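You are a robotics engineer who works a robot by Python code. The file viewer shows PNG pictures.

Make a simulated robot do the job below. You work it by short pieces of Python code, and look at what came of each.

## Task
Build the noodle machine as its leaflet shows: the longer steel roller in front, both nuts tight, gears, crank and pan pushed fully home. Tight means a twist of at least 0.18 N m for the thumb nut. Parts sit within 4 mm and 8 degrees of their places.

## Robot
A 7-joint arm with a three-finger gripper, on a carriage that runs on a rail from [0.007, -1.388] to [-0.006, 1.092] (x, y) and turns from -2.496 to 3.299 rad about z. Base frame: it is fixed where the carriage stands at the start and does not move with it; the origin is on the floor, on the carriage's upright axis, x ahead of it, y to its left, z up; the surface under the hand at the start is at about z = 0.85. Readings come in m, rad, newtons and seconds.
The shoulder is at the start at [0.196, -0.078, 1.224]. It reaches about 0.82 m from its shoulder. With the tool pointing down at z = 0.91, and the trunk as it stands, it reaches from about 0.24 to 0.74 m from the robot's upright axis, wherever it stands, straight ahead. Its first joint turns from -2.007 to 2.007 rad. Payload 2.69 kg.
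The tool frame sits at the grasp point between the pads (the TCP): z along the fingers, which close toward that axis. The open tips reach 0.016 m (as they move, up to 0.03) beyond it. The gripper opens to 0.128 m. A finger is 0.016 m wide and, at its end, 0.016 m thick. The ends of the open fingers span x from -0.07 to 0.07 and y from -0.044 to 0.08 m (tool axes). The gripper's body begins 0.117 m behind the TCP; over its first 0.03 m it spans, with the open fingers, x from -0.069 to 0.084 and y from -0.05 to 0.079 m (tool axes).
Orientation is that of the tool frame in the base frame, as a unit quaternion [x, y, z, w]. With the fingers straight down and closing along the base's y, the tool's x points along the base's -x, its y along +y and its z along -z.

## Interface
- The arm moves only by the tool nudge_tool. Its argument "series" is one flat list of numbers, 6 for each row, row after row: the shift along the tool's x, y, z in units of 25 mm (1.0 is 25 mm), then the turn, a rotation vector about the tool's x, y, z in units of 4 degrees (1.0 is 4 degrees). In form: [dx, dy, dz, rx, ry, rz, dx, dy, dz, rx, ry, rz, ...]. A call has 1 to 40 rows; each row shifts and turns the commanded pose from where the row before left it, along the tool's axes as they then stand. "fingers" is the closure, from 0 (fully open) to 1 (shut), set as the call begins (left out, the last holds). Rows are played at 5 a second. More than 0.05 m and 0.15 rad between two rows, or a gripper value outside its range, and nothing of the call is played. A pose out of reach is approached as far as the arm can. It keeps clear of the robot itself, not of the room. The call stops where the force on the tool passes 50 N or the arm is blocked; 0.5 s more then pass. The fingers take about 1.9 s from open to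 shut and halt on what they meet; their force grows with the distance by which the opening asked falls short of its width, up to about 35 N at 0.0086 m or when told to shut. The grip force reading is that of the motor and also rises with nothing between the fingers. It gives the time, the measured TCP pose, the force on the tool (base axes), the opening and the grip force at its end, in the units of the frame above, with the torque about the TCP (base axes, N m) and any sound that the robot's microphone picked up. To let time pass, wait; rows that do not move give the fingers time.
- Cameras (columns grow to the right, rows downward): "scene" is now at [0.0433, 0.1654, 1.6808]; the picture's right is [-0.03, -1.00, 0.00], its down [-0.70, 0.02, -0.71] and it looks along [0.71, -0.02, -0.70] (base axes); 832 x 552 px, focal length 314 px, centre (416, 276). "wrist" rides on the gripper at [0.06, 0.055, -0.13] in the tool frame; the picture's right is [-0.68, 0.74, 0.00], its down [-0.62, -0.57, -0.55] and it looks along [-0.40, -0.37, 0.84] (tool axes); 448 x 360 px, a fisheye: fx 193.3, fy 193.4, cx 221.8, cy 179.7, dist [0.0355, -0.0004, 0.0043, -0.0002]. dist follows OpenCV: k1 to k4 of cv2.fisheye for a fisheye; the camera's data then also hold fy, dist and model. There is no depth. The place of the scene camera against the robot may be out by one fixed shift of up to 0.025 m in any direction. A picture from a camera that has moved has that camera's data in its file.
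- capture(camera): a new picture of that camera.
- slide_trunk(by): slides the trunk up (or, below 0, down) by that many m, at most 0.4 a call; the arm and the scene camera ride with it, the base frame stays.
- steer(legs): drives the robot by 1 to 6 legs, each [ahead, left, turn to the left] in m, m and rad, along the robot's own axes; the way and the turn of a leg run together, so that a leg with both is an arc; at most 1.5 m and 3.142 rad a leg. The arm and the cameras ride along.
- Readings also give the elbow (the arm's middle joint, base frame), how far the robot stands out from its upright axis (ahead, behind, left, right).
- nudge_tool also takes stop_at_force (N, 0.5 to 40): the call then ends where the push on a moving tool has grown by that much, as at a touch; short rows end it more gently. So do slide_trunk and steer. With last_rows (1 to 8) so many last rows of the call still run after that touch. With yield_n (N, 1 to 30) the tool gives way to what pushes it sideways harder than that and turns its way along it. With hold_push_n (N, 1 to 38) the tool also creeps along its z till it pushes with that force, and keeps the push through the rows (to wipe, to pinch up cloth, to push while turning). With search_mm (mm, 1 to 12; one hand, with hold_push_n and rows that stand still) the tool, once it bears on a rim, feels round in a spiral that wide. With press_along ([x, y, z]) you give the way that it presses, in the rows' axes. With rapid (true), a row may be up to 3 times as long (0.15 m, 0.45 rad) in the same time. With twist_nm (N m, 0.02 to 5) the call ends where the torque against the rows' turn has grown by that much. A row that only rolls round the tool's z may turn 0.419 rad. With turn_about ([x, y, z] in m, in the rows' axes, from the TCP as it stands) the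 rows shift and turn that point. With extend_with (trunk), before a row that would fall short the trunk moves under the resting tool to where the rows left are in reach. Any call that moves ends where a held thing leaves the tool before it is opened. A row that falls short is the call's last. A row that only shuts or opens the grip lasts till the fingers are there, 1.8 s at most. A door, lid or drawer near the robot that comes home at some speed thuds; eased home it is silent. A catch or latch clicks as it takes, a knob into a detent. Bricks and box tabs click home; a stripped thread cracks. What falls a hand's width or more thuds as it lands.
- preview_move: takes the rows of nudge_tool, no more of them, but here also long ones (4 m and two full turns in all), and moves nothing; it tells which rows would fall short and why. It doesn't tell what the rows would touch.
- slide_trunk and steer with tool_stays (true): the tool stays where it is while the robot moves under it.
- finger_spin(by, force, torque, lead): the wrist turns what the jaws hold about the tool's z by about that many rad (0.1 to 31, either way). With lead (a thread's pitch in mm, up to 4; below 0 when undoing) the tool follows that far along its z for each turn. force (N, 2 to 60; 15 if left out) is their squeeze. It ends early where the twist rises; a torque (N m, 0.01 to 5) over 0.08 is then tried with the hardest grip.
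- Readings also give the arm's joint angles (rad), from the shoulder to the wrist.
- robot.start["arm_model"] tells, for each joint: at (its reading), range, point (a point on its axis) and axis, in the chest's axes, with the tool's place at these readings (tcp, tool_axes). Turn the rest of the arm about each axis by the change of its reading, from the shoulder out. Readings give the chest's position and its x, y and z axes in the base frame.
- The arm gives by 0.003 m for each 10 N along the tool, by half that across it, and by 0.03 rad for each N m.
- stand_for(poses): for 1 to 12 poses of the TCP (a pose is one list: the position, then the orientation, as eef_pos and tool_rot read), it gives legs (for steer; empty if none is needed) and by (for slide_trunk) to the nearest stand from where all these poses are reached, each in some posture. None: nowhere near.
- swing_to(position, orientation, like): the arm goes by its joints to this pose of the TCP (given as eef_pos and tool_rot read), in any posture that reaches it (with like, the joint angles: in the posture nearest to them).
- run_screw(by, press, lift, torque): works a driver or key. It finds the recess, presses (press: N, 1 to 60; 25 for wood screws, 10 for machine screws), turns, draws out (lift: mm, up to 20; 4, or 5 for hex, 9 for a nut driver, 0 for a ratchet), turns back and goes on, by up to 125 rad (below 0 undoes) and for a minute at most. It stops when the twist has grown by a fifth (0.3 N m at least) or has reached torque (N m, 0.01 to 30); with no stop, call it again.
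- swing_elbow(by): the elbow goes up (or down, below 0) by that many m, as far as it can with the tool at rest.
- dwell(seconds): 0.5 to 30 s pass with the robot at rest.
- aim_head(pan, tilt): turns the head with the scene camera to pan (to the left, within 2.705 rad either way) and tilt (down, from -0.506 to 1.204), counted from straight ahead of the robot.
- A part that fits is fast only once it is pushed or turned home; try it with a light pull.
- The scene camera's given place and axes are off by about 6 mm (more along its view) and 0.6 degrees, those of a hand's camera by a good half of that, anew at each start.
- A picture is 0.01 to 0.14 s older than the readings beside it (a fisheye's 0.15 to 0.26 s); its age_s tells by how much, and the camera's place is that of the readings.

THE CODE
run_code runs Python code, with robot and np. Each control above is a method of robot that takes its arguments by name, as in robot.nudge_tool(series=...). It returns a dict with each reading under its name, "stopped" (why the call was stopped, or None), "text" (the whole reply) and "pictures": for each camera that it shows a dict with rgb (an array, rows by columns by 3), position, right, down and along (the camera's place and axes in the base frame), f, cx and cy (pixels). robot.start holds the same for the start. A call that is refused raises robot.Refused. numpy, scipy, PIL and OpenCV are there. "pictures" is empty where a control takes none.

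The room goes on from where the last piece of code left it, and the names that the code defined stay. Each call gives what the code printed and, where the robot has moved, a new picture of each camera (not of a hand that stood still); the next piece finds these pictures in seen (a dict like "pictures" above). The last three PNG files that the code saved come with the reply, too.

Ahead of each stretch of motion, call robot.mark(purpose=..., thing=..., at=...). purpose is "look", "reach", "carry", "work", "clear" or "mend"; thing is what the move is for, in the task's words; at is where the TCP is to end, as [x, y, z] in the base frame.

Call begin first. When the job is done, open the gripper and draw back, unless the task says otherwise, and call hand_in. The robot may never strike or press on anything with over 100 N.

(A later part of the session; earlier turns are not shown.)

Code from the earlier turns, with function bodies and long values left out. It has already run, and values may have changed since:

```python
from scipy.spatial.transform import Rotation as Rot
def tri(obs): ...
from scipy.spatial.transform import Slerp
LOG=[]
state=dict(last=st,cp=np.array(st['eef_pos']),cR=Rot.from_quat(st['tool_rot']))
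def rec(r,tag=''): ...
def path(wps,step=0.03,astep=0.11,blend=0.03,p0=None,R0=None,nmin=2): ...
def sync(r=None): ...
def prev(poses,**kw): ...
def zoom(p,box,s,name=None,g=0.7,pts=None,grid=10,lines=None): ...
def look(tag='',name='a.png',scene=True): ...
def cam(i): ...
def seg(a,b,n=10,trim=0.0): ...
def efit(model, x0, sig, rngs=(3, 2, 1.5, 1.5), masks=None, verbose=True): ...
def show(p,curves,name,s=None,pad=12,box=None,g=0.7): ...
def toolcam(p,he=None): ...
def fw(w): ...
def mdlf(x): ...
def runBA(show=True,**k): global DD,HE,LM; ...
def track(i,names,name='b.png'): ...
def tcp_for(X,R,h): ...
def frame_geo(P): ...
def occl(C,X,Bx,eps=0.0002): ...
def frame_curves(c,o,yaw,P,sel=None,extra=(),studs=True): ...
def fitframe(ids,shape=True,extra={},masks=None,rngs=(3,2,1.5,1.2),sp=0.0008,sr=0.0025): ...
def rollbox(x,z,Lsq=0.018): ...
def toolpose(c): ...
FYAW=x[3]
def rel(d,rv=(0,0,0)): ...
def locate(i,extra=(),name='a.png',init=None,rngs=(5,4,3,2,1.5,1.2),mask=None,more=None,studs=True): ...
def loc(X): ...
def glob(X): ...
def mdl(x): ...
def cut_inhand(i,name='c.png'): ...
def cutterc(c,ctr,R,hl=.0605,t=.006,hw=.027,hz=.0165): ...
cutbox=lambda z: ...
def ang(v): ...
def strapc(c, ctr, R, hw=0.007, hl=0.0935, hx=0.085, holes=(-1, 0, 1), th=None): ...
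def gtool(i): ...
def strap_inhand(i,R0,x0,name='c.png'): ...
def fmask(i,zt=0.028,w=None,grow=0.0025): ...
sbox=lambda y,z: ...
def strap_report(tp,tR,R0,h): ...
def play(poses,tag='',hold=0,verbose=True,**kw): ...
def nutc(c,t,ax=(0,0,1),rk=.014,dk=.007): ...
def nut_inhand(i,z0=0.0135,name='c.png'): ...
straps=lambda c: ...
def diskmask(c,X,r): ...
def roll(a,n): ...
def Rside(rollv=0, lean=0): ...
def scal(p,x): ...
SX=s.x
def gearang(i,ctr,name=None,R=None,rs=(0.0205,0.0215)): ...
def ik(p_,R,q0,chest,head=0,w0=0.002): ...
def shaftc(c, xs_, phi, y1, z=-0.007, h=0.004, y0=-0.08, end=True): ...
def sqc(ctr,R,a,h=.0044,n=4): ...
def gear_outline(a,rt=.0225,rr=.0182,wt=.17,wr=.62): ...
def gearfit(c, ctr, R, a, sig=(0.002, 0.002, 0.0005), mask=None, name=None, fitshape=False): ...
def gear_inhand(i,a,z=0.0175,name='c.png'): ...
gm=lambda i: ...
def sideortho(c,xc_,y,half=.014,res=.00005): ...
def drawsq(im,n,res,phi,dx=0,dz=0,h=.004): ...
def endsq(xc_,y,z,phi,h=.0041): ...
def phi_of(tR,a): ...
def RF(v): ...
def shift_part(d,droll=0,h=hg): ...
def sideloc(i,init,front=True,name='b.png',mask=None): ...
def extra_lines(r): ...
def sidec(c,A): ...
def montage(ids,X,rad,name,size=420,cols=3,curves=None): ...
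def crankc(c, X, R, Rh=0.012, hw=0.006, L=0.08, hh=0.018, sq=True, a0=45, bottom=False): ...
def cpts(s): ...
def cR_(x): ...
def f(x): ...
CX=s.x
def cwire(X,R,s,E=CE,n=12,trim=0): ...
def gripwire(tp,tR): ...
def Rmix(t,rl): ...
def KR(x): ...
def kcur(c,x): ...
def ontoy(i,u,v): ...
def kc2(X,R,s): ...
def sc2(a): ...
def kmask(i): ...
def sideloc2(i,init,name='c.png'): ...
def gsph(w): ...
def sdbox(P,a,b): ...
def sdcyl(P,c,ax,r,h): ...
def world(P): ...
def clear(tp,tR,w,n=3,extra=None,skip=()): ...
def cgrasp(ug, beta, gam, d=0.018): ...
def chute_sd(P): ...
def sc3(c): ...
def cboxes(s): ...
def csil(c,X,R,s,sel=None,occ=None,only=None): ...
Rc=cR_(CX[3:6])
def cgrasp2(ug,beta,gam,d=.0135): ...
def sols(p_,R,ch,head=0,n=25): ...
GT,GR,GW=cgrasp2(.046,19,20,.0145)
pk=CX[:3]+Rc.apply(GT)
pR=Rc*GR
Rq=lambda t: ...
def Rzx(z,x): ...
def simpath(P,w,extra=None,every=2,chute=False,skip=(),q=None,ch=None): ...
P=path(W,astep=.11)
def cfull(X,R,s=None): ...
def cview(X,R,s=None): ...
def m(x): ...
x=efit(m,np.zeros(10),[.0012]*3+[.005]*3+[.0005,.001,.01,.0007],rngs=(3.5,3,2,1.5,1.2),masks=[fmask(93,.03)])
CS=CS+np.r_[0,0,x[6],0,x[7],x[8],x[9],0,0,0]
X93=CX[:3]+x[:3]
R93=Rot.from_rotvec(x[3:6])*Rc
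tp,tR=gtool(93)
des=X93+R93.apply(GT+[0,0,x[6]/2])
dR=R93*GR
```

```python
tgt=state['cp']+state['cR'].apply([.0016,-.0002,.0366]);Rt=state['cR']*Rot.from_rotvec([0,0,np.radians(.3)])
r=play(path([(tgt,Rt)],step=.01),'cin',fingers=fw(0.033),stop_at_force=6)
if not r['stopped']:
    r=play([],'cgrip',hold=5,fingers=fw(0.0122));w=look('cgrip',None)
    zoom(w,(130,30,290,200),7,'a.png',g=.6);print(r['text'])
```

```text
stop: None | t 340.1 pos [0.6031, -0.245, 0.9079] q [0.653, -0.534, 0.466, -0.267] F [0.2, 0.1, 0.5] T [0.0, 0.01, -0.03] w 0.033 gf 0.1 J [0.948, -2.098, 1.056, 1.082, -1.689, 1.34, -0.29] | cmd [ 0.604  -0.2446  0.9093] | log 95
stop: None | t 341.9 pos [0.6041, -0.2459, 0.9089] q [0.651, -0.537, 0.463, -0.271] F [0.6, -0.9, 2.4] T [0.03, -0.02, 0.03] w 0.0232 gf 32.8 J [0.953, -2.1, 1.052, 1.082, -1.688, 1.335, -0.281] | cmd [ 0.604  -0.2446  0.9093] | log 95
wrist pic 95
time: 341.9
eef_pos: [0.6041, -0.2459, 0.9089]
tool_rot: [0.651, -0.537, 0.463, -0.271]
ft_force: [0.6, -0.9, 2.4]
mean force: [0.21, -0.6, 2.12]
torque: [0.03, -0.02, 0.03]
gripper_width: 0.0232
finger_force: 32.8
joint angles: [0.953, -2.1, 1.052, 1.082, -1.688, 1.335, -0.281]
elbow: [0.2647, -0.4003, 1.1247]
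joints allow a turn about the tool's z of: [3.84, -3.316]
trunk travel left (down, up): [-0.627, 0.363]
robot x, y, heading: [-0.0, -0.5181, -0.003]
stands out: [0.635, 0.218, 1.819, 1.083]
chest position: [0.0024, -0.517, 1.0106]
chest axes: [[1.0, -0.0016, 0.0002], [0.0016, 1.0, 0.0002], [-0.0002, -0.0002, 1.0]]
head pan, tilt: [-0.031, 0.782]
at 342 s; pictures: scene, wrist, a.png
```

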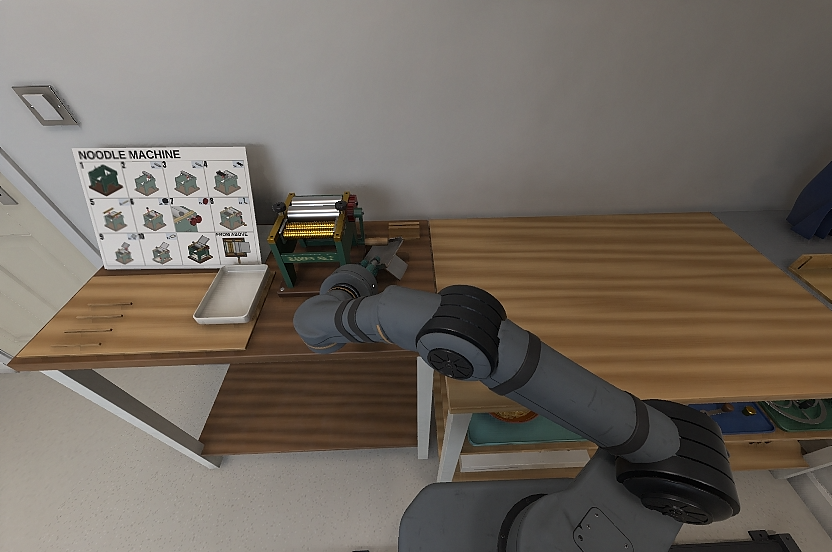

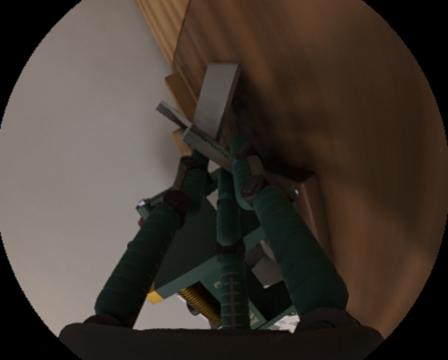

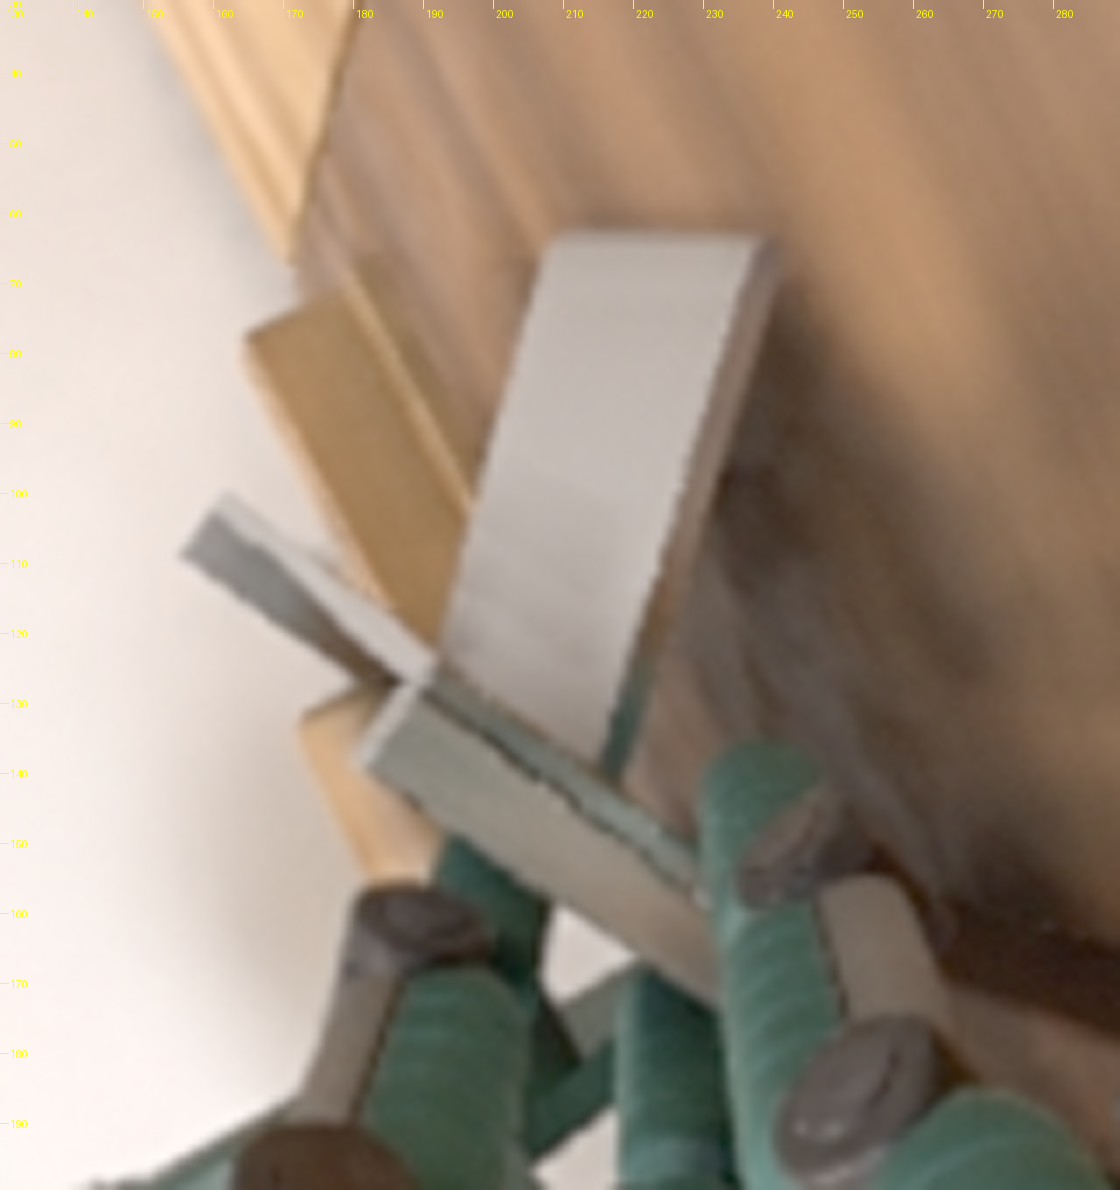

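```python
def inhand(i,X0,R0,name='a.png',sig=(.001,.012),rngs=(3.5,3,2,1.5,1.2)):
    c=toolcam(i);mk=np.zeros((360,448),bool);mk[132:,227:]=True;mk[154:,:200]=True
    def m(x): return [(c,cview(Rot.from_rotvec(x[3:]).apply(X0-[0,0,.016])+[0,0,.016]+x[:3],Rot.from_rotvec(x[3:])*R0))]
    x=efit(m,np.zeros(6),[sig[0]]*3+[sig[1]]*3,rngs=rngs,masks=[mk])
    if name: show(*m(x)[0],name,g=.6)
    return Rot.from_rotvec(x[3:]).apply(X0-[0,0,.016])+[0,0,.016]+x[:3],Rot.from_rotvec(x[3:])*R0
HX,HR=inhand(95,GR.inv().apply(-GT),GR.inv())
def cspheres(X,R):
    P=[]
    for (o,M,a,b) in cboxes(CS):
        g=[np.linspace(a[k]+.0015,b[k]-.0015,max(1,int((b[k]-a[k])/.003))) for k in range(3)];P.append(o+np.array(np.meshgrid(*g)).reshape(3,-1).T@M.T)
    P=X+R.apply(np.concatenate(P));return np.c_[P,np.full(len(P),.0015)]
EX=cspheres(HX,HR)
Rf=Rot.from_euler('z',FYAW)*Rot.from_euler('y',-(90-np.degrees(CS[5])),degrees=True);fR=Rf*HR.inv()
sl=Slerp([0,1],Rot.concatenate([state['cR'],fR]));print(np.degrees((state['cR'].inv()*fR).magnitude()))
P1=[rel(d) for d in[(0,-.002,.002),(0,-.007,.004),(0,-.016,.0065),(0,-.029,.0095),(0,-.044,.013),(-.001,-.06,.016)]]
W=[rel((-.008,-.092,.028)),([.57,-.345,1.03],sl(.12)),([.595,-.31,1.14],sl(.35)),([.675,-.2,1.165],sl(.6))]
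P2=path(W,step=.025,astep=.09,p0=P1[-1][0],R0=P1[-1][1]);P2=P2[1:];P=P1+P2;print(len(P))
q=simpath(P,.023,extra=EX,every=1)
simpath([P[-1]],.023,q=q,ch=[.003,-.25,1.01]);simpath([P[-1]],.023,q=np.array([0,-.6,.4,2,-2,1.3,.4]),ch=[.003,.0,1.01]);r=prev(P)
```

```text
fit [-0.00111, 0.00129, -0.00089, -0.00048, 0.01669, 0.0006] sd [0.00011, 0.00014, 0.00035, 0.00163, 0.00188, 0.0022] med px 0.16 n 96
84.04106046582608
23
0 [ 0.604  -0.2466  0.9113] [ 0.95 -2.09  1.05  1.08 -1.69  1.34 -0.29]  [('crank', 0.2, 'b'), ('base', 3.1, 'b')] 
1 [ 0.604  -0.2516  0.9133] [ 0.97 -2.11  1.04  1.1  -1.69  1.33 -0.29]  [('crank', 1.0, 'b'), ('base', 5.1, 'b')] 
2 [ 0.604  -0.2606  0.9158] [ 1.01 -2.13  1.02  1.12 -1.69  1.31 -0.27]  [('crank', 2.6, 'b'), ('table', 8.1, 'b')] 
3 [ 0.604  -0.2736  0.9188] [ 1.06 -2.16  1.    1.16 -1.7   1.29 -0.25]  [('crank', 5.4, 'b'), ('table', 11.1, 'b')] 
4 [ 0.604  -0.2886  0.9223] [ 1.12 -2.19  0.97  1.21 -1.71  1.26 -0.23]  [('crank', 8.5, 'b'), ('table', 14.6, 'b')] 
5 [ 0.603  -0.3046  0.9253] [ 1.18 -2.23  0.94  1.27 -1.73  1.22 -0.19]  [('crank', 12.7, 'b'), ('table', 17.6, 'b')] 
6 [ 0.5981 -0.3263  0.9341] [ 1.26 -2.27  0.88  1.35 -1.75  1.19 -0.16]  [('crank', 23.6, 'b'), ('table', 26.3, 'b')] 
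7 [ 0.5924 -0.3376  0.9505] [ 1.29 -2.3   0.83  1.38 -1.76  1.21 -0.16]  [('crank', 33.8, 'b'), ('table', 42.2, 'b')] 
8 [ 0.5858 -0.3399  0.9736] [ 1.28 -2.32  0.8   1.37 -1.75  1.27 -0.19]  [('crank', 43.8, 'b'), ('table', 64.4, 'b')] 
9 [ 0.5793 -0.342   0.9969] [ 1.27 -2.32  0.76  1.36 -1.75  1.34 -0.23]  [('crank', 61.6, 'b'), ('table', 86.7, 'b')] 
10 [ 0.5743 -0.3429  1.0201] [ 1.25 -2.32  0.74  1.33 -1.75  1.42 -0.27]  [('crank', 82.5, 'b'), ('strapR', 105.0, 'b')] 
11 [ 0.574 -0.34   1.043] [ 1.2  -2.3   0.73  1.26 -1.77  1.51 -0.33]  [('crank', 98.6, 'b'), ('strapR', 102.6, 'b')] 
12 [ 0.5781 -0.3337  1.0656] [ 1.11 -2.24  0.75  1.17 -1.8   1.63 -0.39]  [('crank', 95.4, 'b'), ('strapR', 101.3, 'b')] 
13 [ 0.5832 -0.3265  1.0882] [ 1.01 -2.16  0.76  1.07 -1.84  1.74 -0.47]  [('crank', 97.1, 'b'), ('nutR', 100.5, 'b')] 
14 [ 0.5884 -0.3193  1.1107] [ 0.89 -2.06  0.78  0.98 -1.9   1.86 -0.54]  [('nutR', 100.5, 'b'), ('crank', 104.9, 'b')] 
15 [ 0.5951 -0.31    1.1301] [ 0.75 -1.94  0.79  0.89 -1.97  1.97 -0.61]  [('nutR', 103.0, 'b'), ('crank', 114.1, 'b')] 
16 [ 0.6054 -0.2957  1.142 ] [ 0.59 -1.78  0.82  0.81 -2.04  2.06 -0.66]  [('nutR', 101.8, 'b'), ('crank', 118.4, 'b')] 
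17 [ 0.6189 -0.2771  1.1475] [ 0.41 -1.6   0.86  0.72 -2.1   2.12 -0.7 ]  [('nutR', 97.5, 'b'), ('gears', 117.8, 'b')] 
18 [ 0.6329 -0.2579  1.1519] [ 0.22 -1.39  0.9   0.64 -2.15  2.17 -0.72]  [('nutR', 97.2, 'b'), ('strapR', 115.1, 'f')] 
19 [ 0.647  -0.2386  1.1562] [ 0.01 -1.15  0.94  0.56 -2.19  2.2  -0.75]  [('nutR', 92.8, 'f'), ('crank', 99.8, 'b')] 
20 [ 0.661  -0.2193  1.1606] [-0.23 -0.86  0.99  0.46 -2.21  2.19 -0.76]  [('nutR', 80.6, 'b'), ('crank', 86.6, 'b')] 
21 [ 0.6703 -0.2064  1.1635] [-0.44 -0.59  1.02  0.37 -2.2   2.15 -0.76]  [('nutR', 69.7, 'b'), ('crank', 81.0, 'b')] 
22 [ 0.675 -0.2    1.165] [-0.6  -0.39  1.05  0.32 -2.17  2.11 -0.75]  [('nutR', 65.1, 'b'), ('crank', 79.4, 'b')] 
0 [ 0.675 -0.2    1.165] [ 0.27 -1.09  0.37  1.6  -2.01  1.77 -0.  ]  [('nutR', 91.9, 'f'), ('strapR', 97.6, 'b')] 
0 [ 0.675 -0.2    1.165] [ 0.4  -0.55  0.02  2.1  -2.14  1.03  0.47]  [('nutR', 91.9, 'f'), ('strapR', 97.6, 'b')] 
every row is in reach
at 342 s; pictures: scene, wrist, a.png
```

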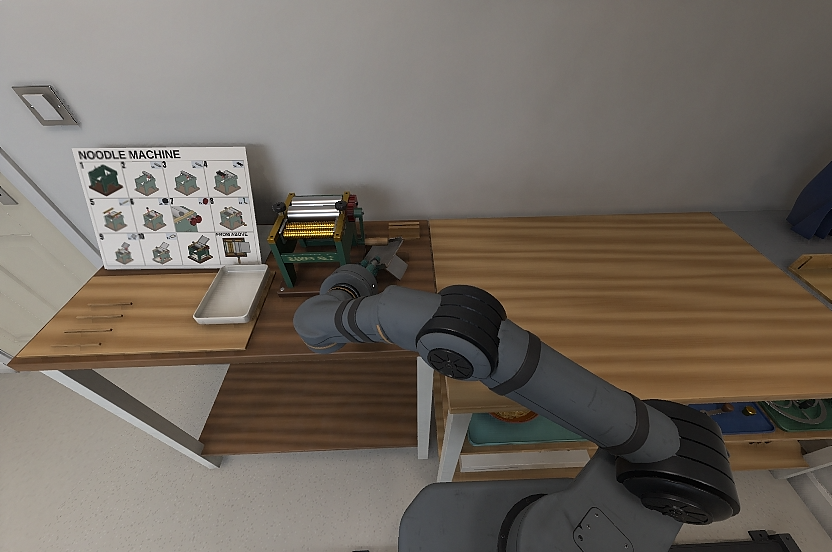

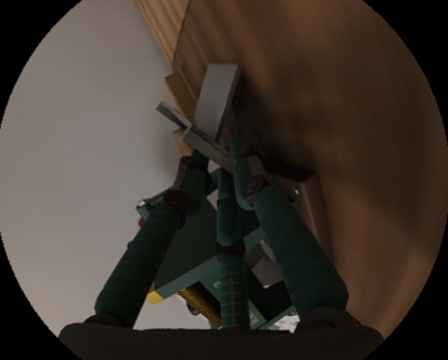

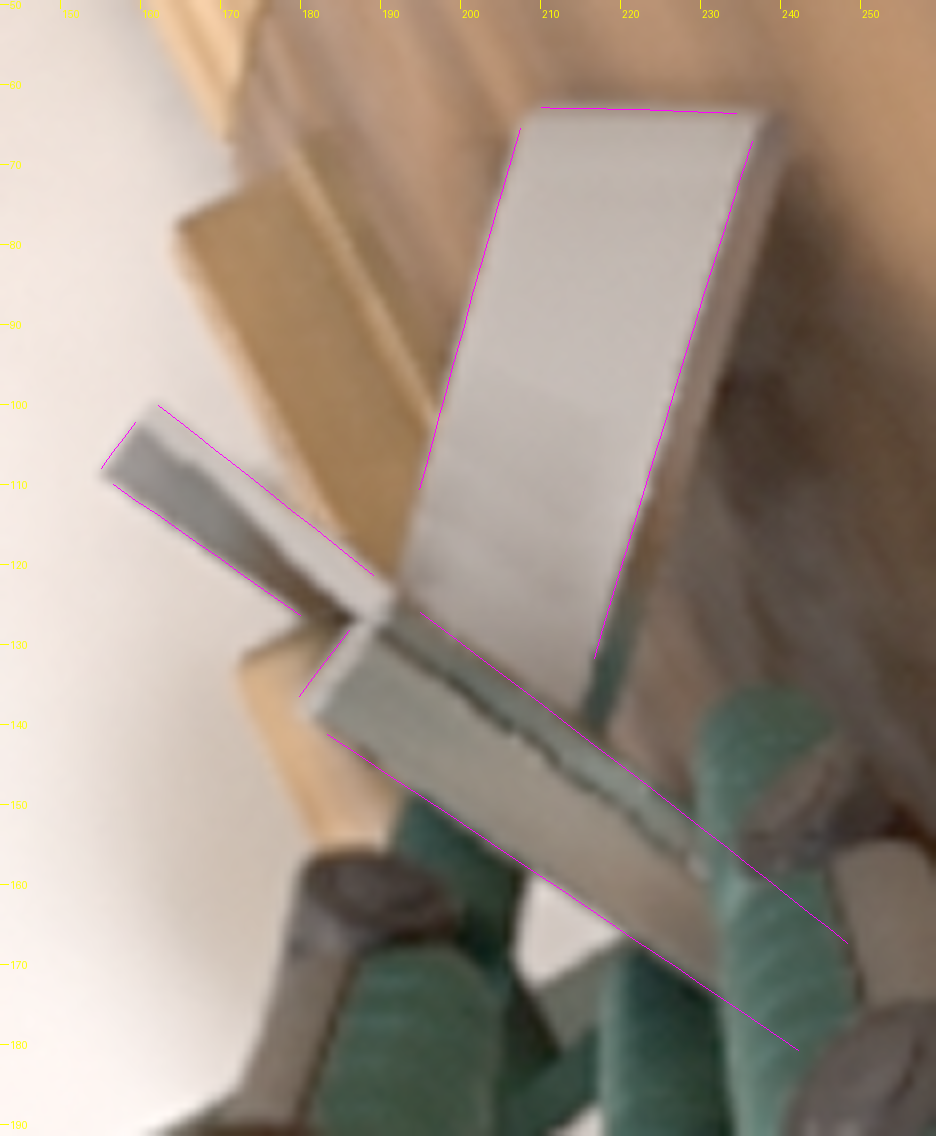

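```python
W=[rel((-.008,-.092,.028)),([.58,-.34,1.02],sl(.12)),([.605,-.305,1.115],sl(.33)),([.66,-.225,1.145],sl(.53))]
P2=path(W,step=.025,astep=.09,p0=P1[-1][0],R0=P1[-1][1])[1:];P=P1+P2
print(min(clear(p_,R,.023,1,EX)[0][1] for p_,R in P[6:]))
robot.mark(purpose='carry',thing='chute',at=[0.773,-0.054,1.057])
r=play(P,'clift',hold=1);print(r['text'])
w=look('clift',None);HX2,HR2=inhand(w['id'],HX,HR)
```

```text
23.0
stop: None | t 346.7 pos [0.6605, -0.2261, 1.1429] q [-0.316, 0.693, -0.564, 0.32] F [-0.2, 0.0, -2.4] T [0.08, 0.06, 0.02] w 0.0232 gf 32.7 J [-0.138, -0.967, 0.92, 0.667, -2.15, 2.143, -0.614] | cmd [ 0.66  -0.225  1.145] | log 97
time: 346.7
eef_pos: [0.6605, -0.2261, 1.1429]
tool_rot: [-0.316, 0.693, -0.564, 0.32]
ft_force: [-0.2, 0.0, -2.4]
torque: [0.08, 0.06, 0.02]
gripper_width: 0.0232
finger_force: 32.7
joint angles: [-0.138, -0.967, 0.92, 0.667, -2.15, 2.143, -0.614]
elbow: [0.3304, -0.2722, 1.1533]
joints allow a turn about the tool's z of: [4.014, -2.793]
trunk travel left (down, up): [-0.627, 0.363]
robot x, y, heading: [-0.0, -0.5182, -0.003]
stands out: [0.697, 0.219, 1.819, 1.083]
chest position: [0.0039, -0.517, 1.0093]
chest axes: [[1.0, -0.0016, -0.0002], [0.0016, 1.0, 0.0002], [0.0002, -0.0002, 1.0]]
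head pan, tilt: [-0.031, 0.782]
wrist pic 97
fit [6e-05, 0.00076, -0.0008, 0.00142, -0.00304, -0.00456] sd [0.00012, 0.00015, 0.00036, 0.00166, 0.00198, 0.00225] med px 0.12 n 93
at 347 s; pictures: scene, wrist, a.png
```

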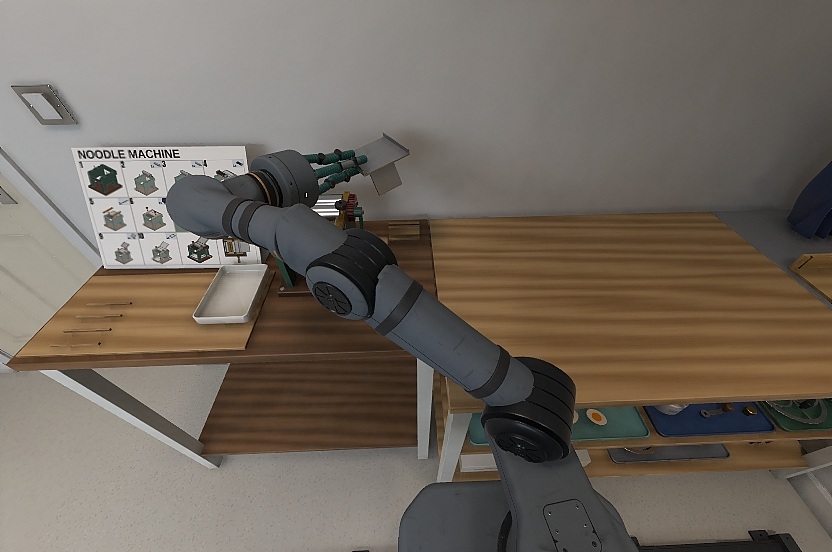

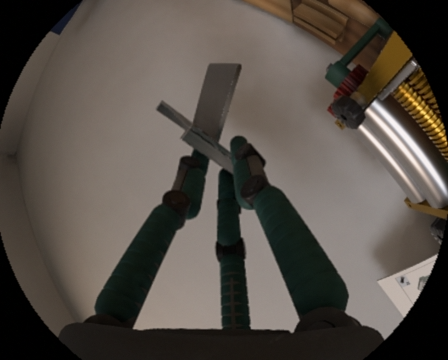

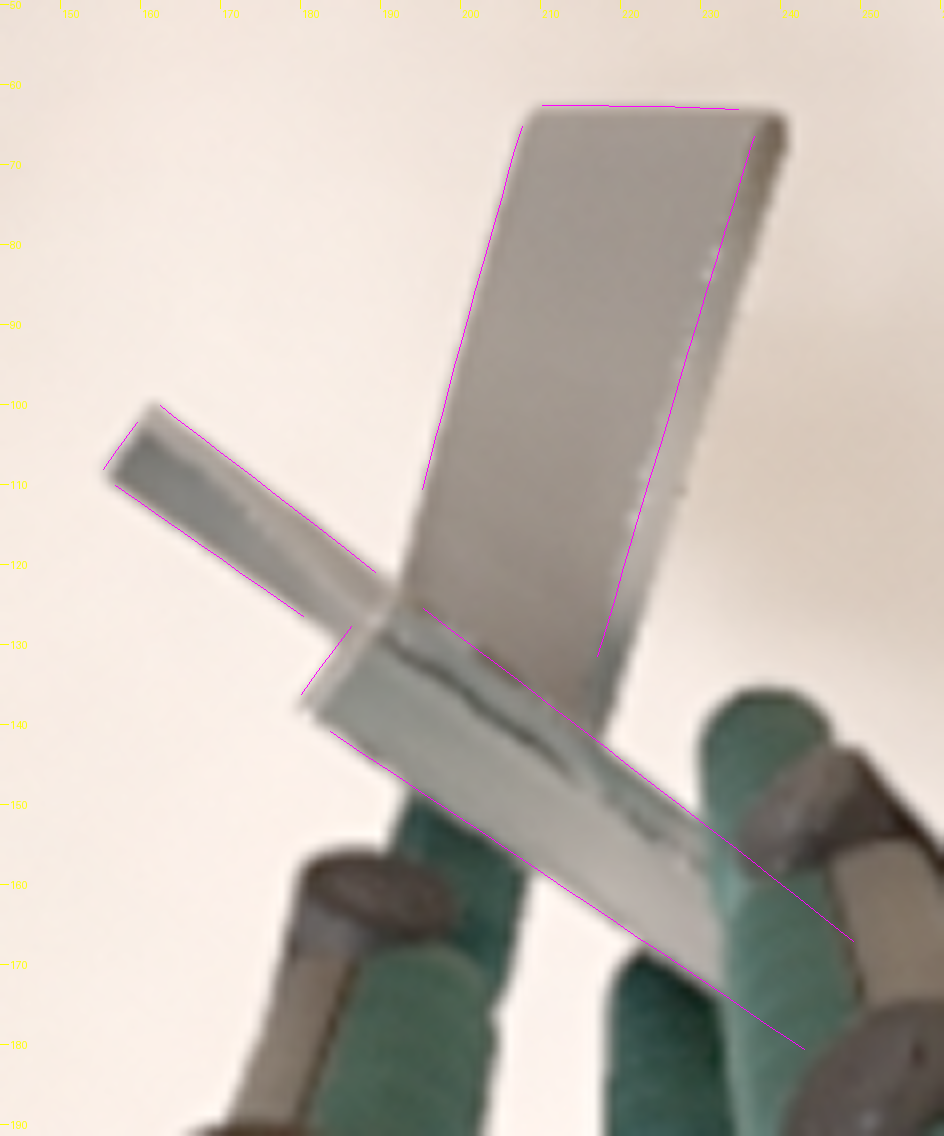

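```python
r=robot.steer(legs=[[0,0.5,0]],tool_stays=True);rec(r,'steer');print(r['text'])
```

```text
time: 357.2
eef_pos: [0.6606, -0.2395, 1.1426]
tool_rot: [-0.315, 0.694, -0.564, 0.318]
ft_force: [0.4, 0.5, -1.5]
torque: [0.06, 0.03, -0.01]
gripper_width: 0.0232
finger_force: 32.4
joint angles: [1.48, -1.773, 0.435, 1.574, -1.995, 1.07, 0.229]
elbow: [0.2185, -0.1401, 1.2546]
trunk travel left (down, up): [-0.627, 0.363]
robot x, y, heading: [-0.0034, -0.0249, -0.004]
stands out: [0.701, 0.219, 1.331, 1.571]
chest position: [-0.0006, -0.0278, 1.0087]
chest axes: [[1.0, -0.0039, -0.0002], [0.0039, 1.0, 0.0001], [0.0002, -0.0001, 1.0]]
head pan, tilt: [-0.031, 0.782]
at 357 s; pictures: scene, wrist
```

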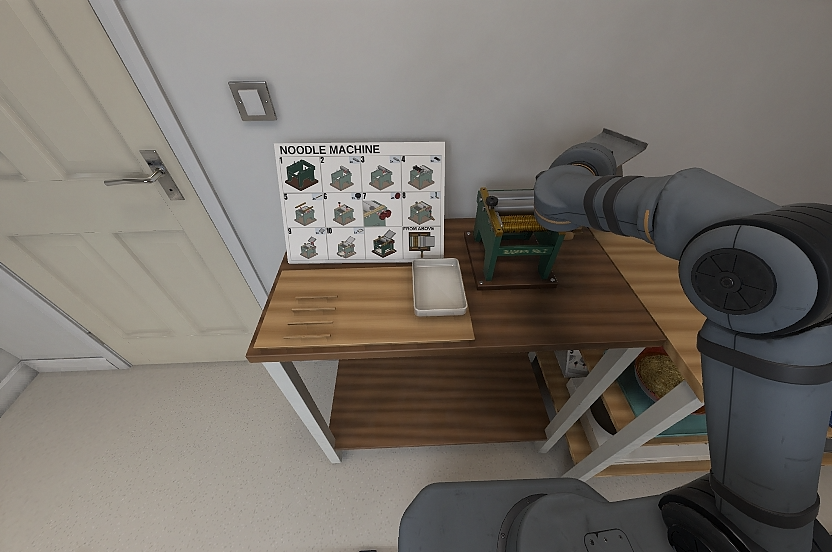

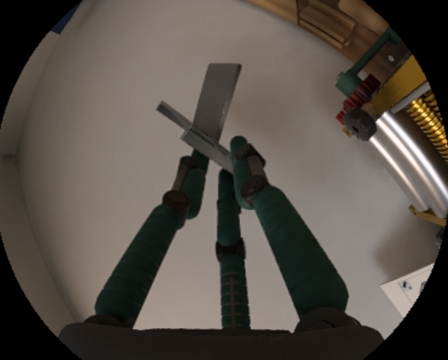

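```python
sync();state['cp']=state['cp']+[0,0,.001]
w=look('steered',None)
montage([1,2,4,6,13,15,19,25,27,35,37,40,46,48,49,50,53,55],glob([.1017,0,-.007]),0.05,'a.png',size=320,cols=5)
```

```text
wrist pic 99
at 357 s; pictures: a.png
```

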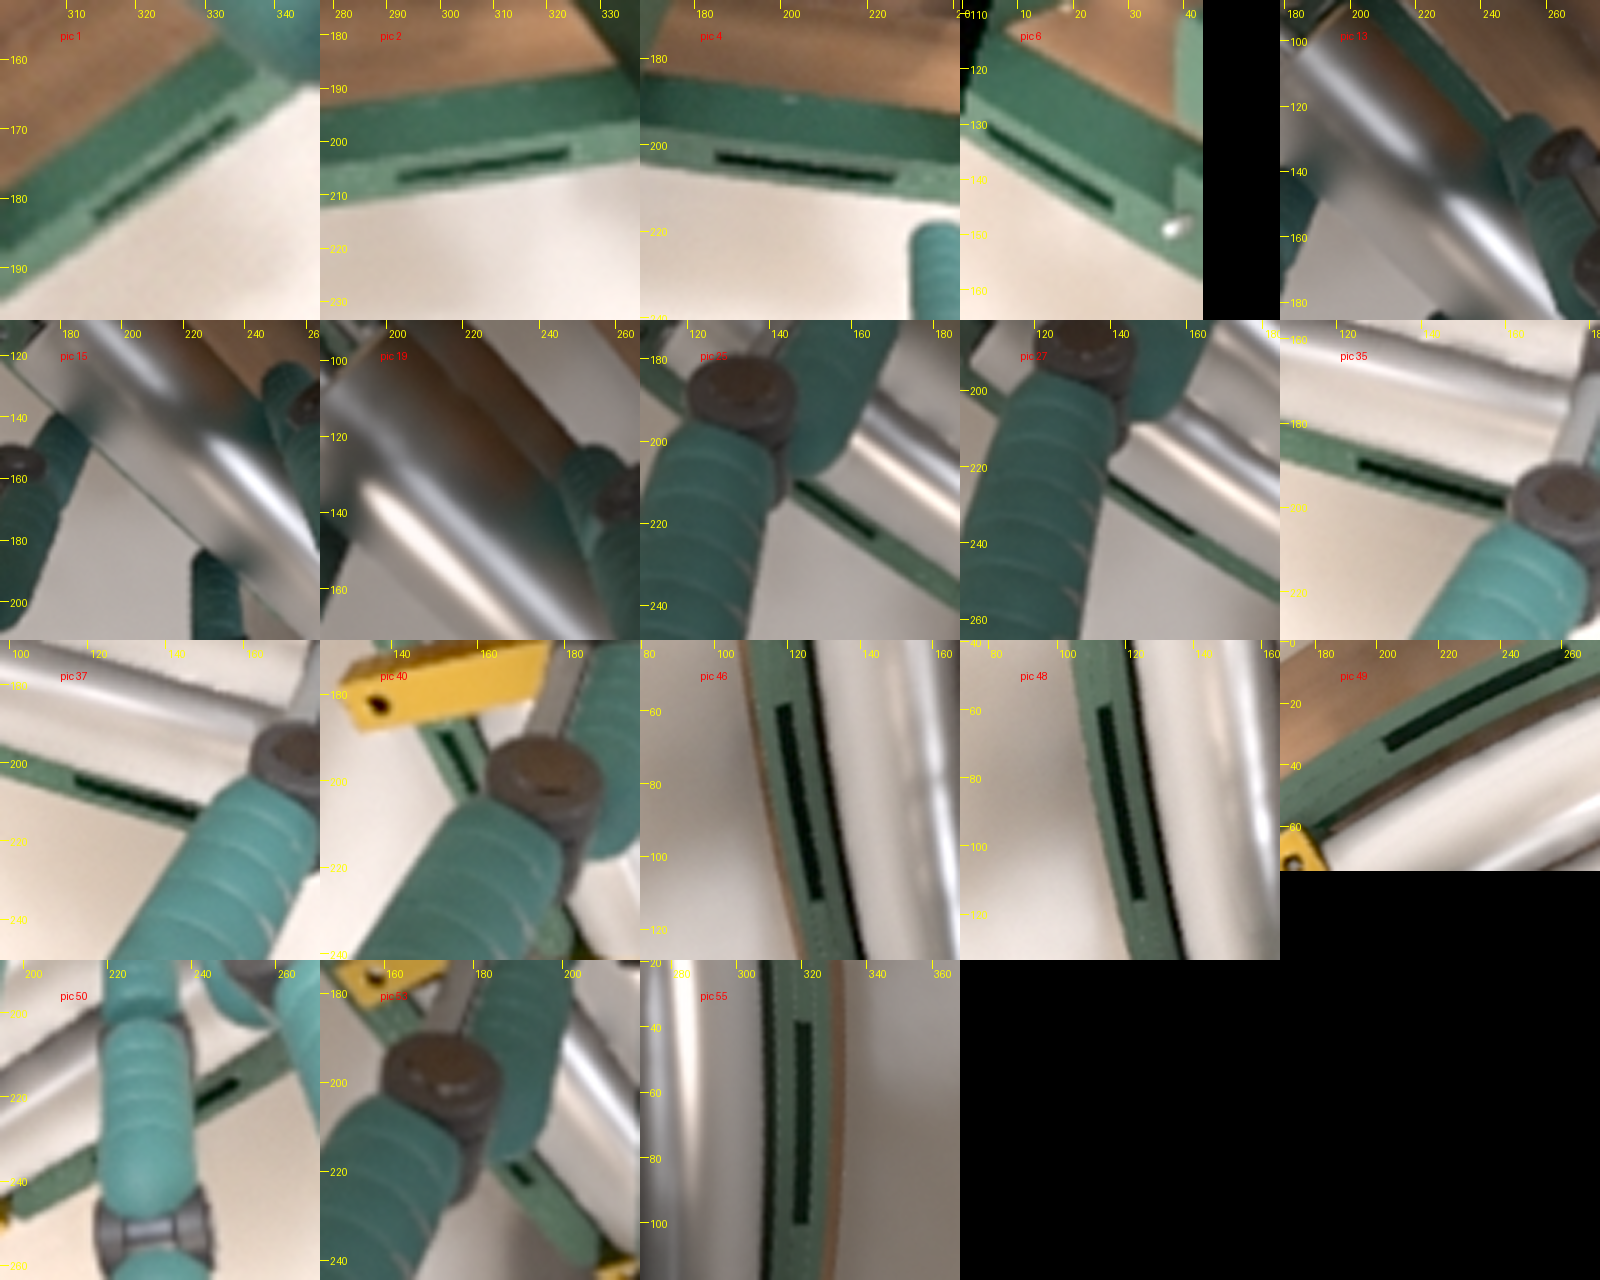

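```python
def slotc(x):
    xc,yc,z,hx,hy,xb=x
    return [glob(o) for o in [seg((xc-hx,yc-hy,z),(xc-hx,yc+hy,z),18,.05),seg((xc+hx,yc-hy,z),(xc+hx,yc+hy,z),18,.05),seg((xc-hx,yc-hy,z),(xc+hx,yc-hy,z),4,.3),seg((xc-hx,yc+hy,z),(xc+hx,yc+hy,z),4,.3),seg((xb,-.05,z),(xb,.05,z),20)]]
ids=[4,46,48,49,55,35,37,2]
SL=efit(lambda x:[(cam(i),slotc(x)) for i in ids],[.1017,0,-.007,.0025,.031,.111],[.001]*6,masks=[fmask(i,.03) for i in ids])
for i in ids[:5]: efit(lambda x:[(cam(i),slotc(x))],SL,[.001,.001,1e-5,.001,.001,.001],masks=[fmask(i,.03)])
montage([4,46,49,55],glob([.1017,0,-.007]),0.04,'a.png',size=500,cols=2,curves=lambda c:slotc(SL))
```

```text
fit [0.10249, -0.00018, -0.00664, 0.00285, 0.03082, 0.1112] sd [0.0001, 8e-05, 0.00016, 4e-05, 9e-05, 0.00012] med px 0.16 n 364
fit [0.10535, -0.00039, -0.00664, 0.00549, 0.03055, 0.11101] sd [0.00013, 0.00021, 1e-05, 0.00013, 0.00021, 0.00019] med px 0.11 n 60
fit [0.10265, -0.00019, -0.00664, 0.0029, 0.03097, 0.11469] sd [8e-05, 0.00014, 1e-05, 8e-05, 0.00014, 0.00011] med px 0.06 n 64
fit [0.10261, -0.00014, -0.00664, 0.00282, 0.03091, 0.11155] sd [7e-05, 0.00014, 1e-05, 7e-05, 0.00014, 0.00011] med px 0.06 n 64
fit [0.10148, 0.00033, -0.00664, 0.00322, 0.03031, 0.11012] sd [0.00014, 0.00072, 1e-05, 0.00014, 0.00072, 0.00025] med px 0.34 n 39
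fit [0.10219, -0.00051, -0.00664, 0.00281, 0.03056, 0.11102] sd [7e-05, 0.00013, 1e-05, 7e-05, 0.00013, 0.0001] med px 0.07 n 64
at 357 s; pictures: a.png
```

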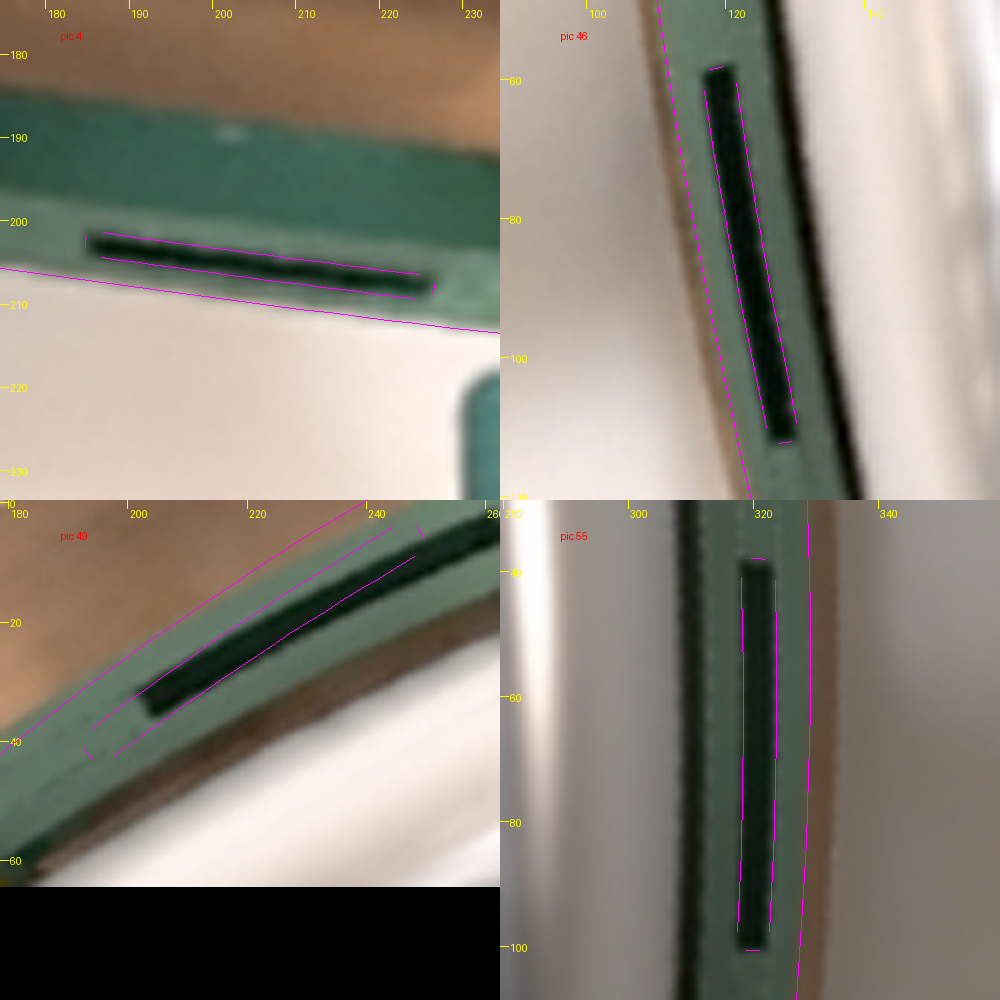

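```python
HX,HR=inhand(99,HX2,HR2,None)
def tongue(X,R):
    al=CS[5];d=np.array([-np.cos(al),0,-np.sin(al)]);n=np.array([np.sin(al),0,-np.cos(al)]);return X+R.apply(np.array([CS[4],0,-CS[3]])+CS[6]*d+.0015*n)
ht=tongue(HX,HR);EX=cspheres(HX,HR);fR=Rf*HR.inv();slot=glob([.1024,-.0002,-.0067])
hov=slot+[0,0,.012]-fR.apply(ht);print(ht,hov);sl=Slerp([0,1],Rot.concatenate([state['cR'],fR]))
W=[([.735,-.115,1.15],sl(.65)),(hov+[-.002,-.003,.03],sl(.97)),(hov,fR)]
P=path(W,step=.025,astep=.08,blend=.02);q=simpath(P,.023,extra=EX);r=prev(P)
```

```text
fit [8e-05, 0.00012, -0.00018, 0.00088, -0.00123, -0.00038] sd [0.00012, 0.00014, 0.00036, 0.00164, 0.00203, 0.00228] med px 0.12 n 94
[0.0588 0.0551 0.0686] [ 0.7716 -0.0557  1.0977]
0 [ 0.6648 -0.2325  1.144 ] [ 1.45 -1.76  0.45  1.54 -1.98  1.11  0.21]  [('nutR', 76.0, 'f'), ('crank', 79.7, 'b')] 
2 [ 0.6857 -0.1975  1.1458] [ 1.28 -1.7   0.55  1.39 -1.97  1.33  0.16]  [('nutR', 49.4, 'b'), ('crank', 57.5, 'b')] 
4 [ 0.7109 -0.1554  1.1479] [ 1.04 -1.55  0.67  1.17 -1.98  1.57  0.08]  [('nutR', 32.2, 'b'), ('gears', 46.1, 'b')] 
6 [ 0.7359 -0.1137  1.1479] [ 0.75 -1.3   0.8   0.94 -2.02  1.77 -0.  ]  [('rollers', 45.3, 'b'), ('nutL', 46.2, 'b')] 
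8 [ 0.7603 -0.0739  1.1337] [ 0.4  -0.96  0.94  0.71 -2.08  1.93 -0.05]  [('rollers', 33.8, 'b'), ('strapR', 34.2, 'b')] 
10 [ 0.7711 -0.0565  1.1058] [ 0.25 -0.78  1.04  0.6  -2.09  1.98 -0.03]  [('rearbar', 19.5, 'b'), ('rollers', 19.6, 'b')] 
11 [ 0.7716 -0.0557  1.0977] [ 0.25 -0.78  1.06  0.6  -2.09  1.98 -0.01]  [('rearbar', 11.3, 'b'), ('rollers', 16.5, 'b')] 
every row is in reach
at 357 s; pictures: scene, wrist
```

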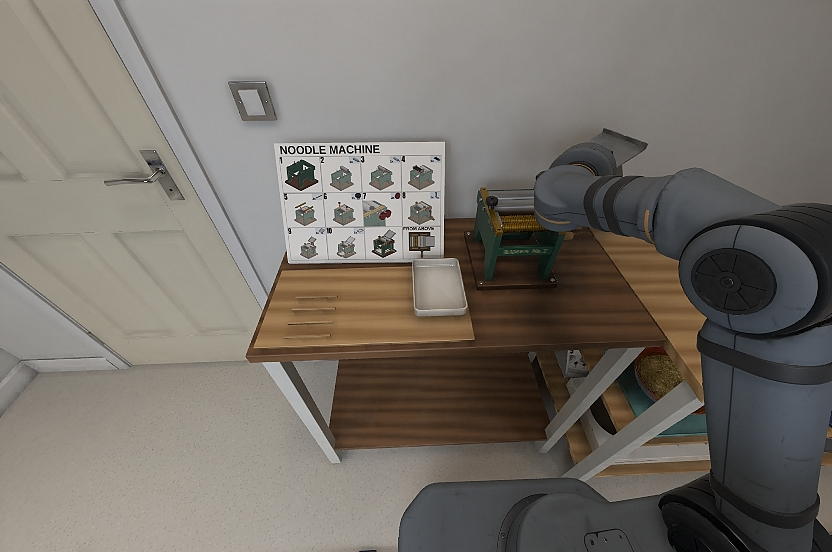

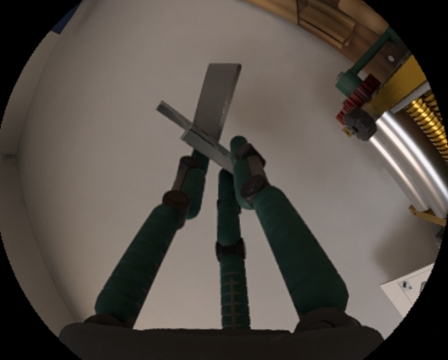

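```python
def boxw(a,b):
    a=np.array(a,float);b=np.array(b,float);o=[]
    for ax in range(3):
        i,j=[t for t in range(3) if t!=ax]
        for s1 in(0,1):
            for s2 in(0,1):
                p=a.copy();p[i]=(a,b)[s1][i];p[j]=(a,b)[s2][j];q=p.copy();q[ax]=b[ax];o.append(seg(p,q,12))
    return o
cv_=[glob(o) for o in boxw((-.094,-.0777,0),(.094,-.0617,.012))+boxw((.05,.0617,0),(.094,.0777,.012))]+[seg((.75,.055,1.001),(.82,.055,1.117)),seg((.82,.055,1.117),(.82,.3,1.117))]
show(cam(99),cv_,'a.png',s=4,box=(300,0,448,340))
print(tri([(cam(99),379,278),(cam(93),176.5,282),(scal(LOG[100],SX),444.5,141.5),(scal(LOG[94],SX),245,146)]))
```

```text
(array([0.8289, 0.0475, 1.1111]), [array([0.4, 3.6]), array([-0. , -1.6]), array([ 0.1, -0. ]), array([1. , 0.4])])
at 357 s; pictures: a.png
```

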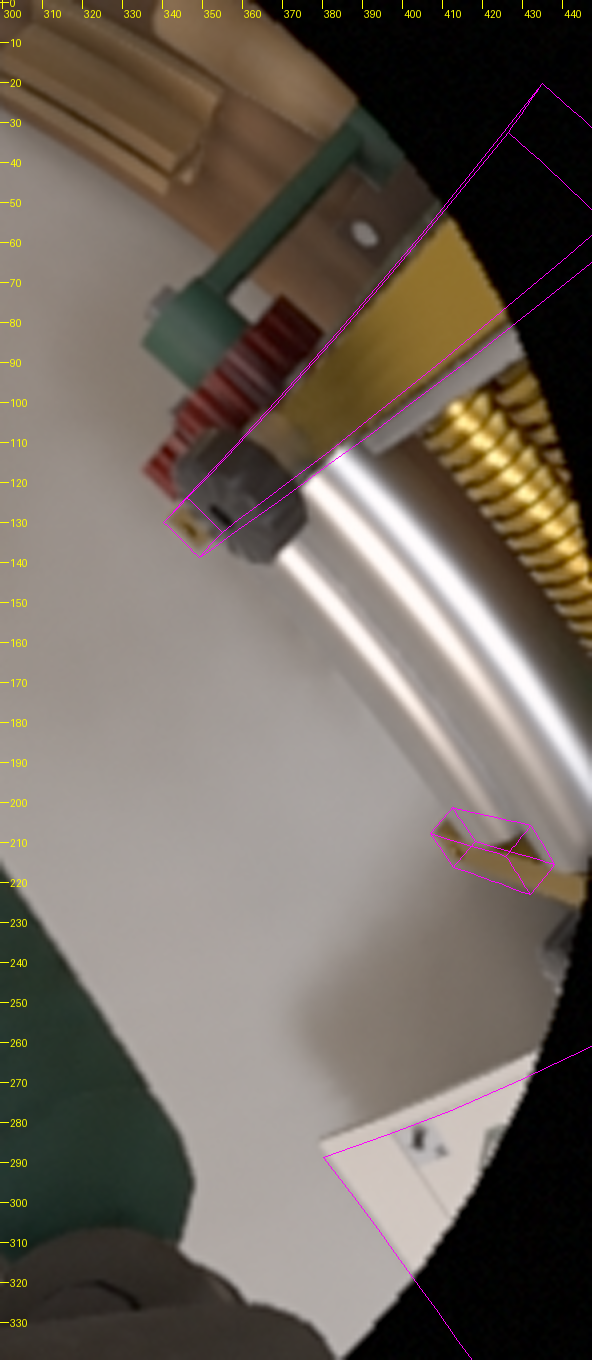

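```python
print(tri([(cam(99),379,284.5),(cam(93),176.5,282),(scal(LOG[100],SX),444.5,141.5),(scal(LOG[94],SX),245,146)]),tri([(cam(6),157.5,94),(scal(LOG[100],SX),443.5,257),(scal(LOG[94],SX),261,264)]))
r=play(P,'chov',hold=3);w=look('chov','a.png')
```

```text
(array([0.8245, 0.0482, 1.1134]), [array([ 0.4, -0.6]), array([-0.4,  0.1]), array([ 0. , -0.3]), array([-0.3,  0.2])]) (array([0.6745, 0.0529, 0.8632]), [array([-2.5,  0.5]), array([-0.5,  1. ]), array([-0.9, -0. ])])
stop: None | t 360.3 pos [0.7711, -0.0566, 1.0969] q [0.024, 0.749, -0.578, 0.324] F [-0.6, 0.1, -1.1] T [0.15, 0.03, -0.01] w 0.0232 gf 32.5 J [0.257, -0.803, 1.063, 0.602, -2.094, 1.984, -0.009] | cmd [ 0.7716 -0.0557  1.0977] | log 101
wrist pic 101
at 360 s; pictures: scene, wrist, a.png
```

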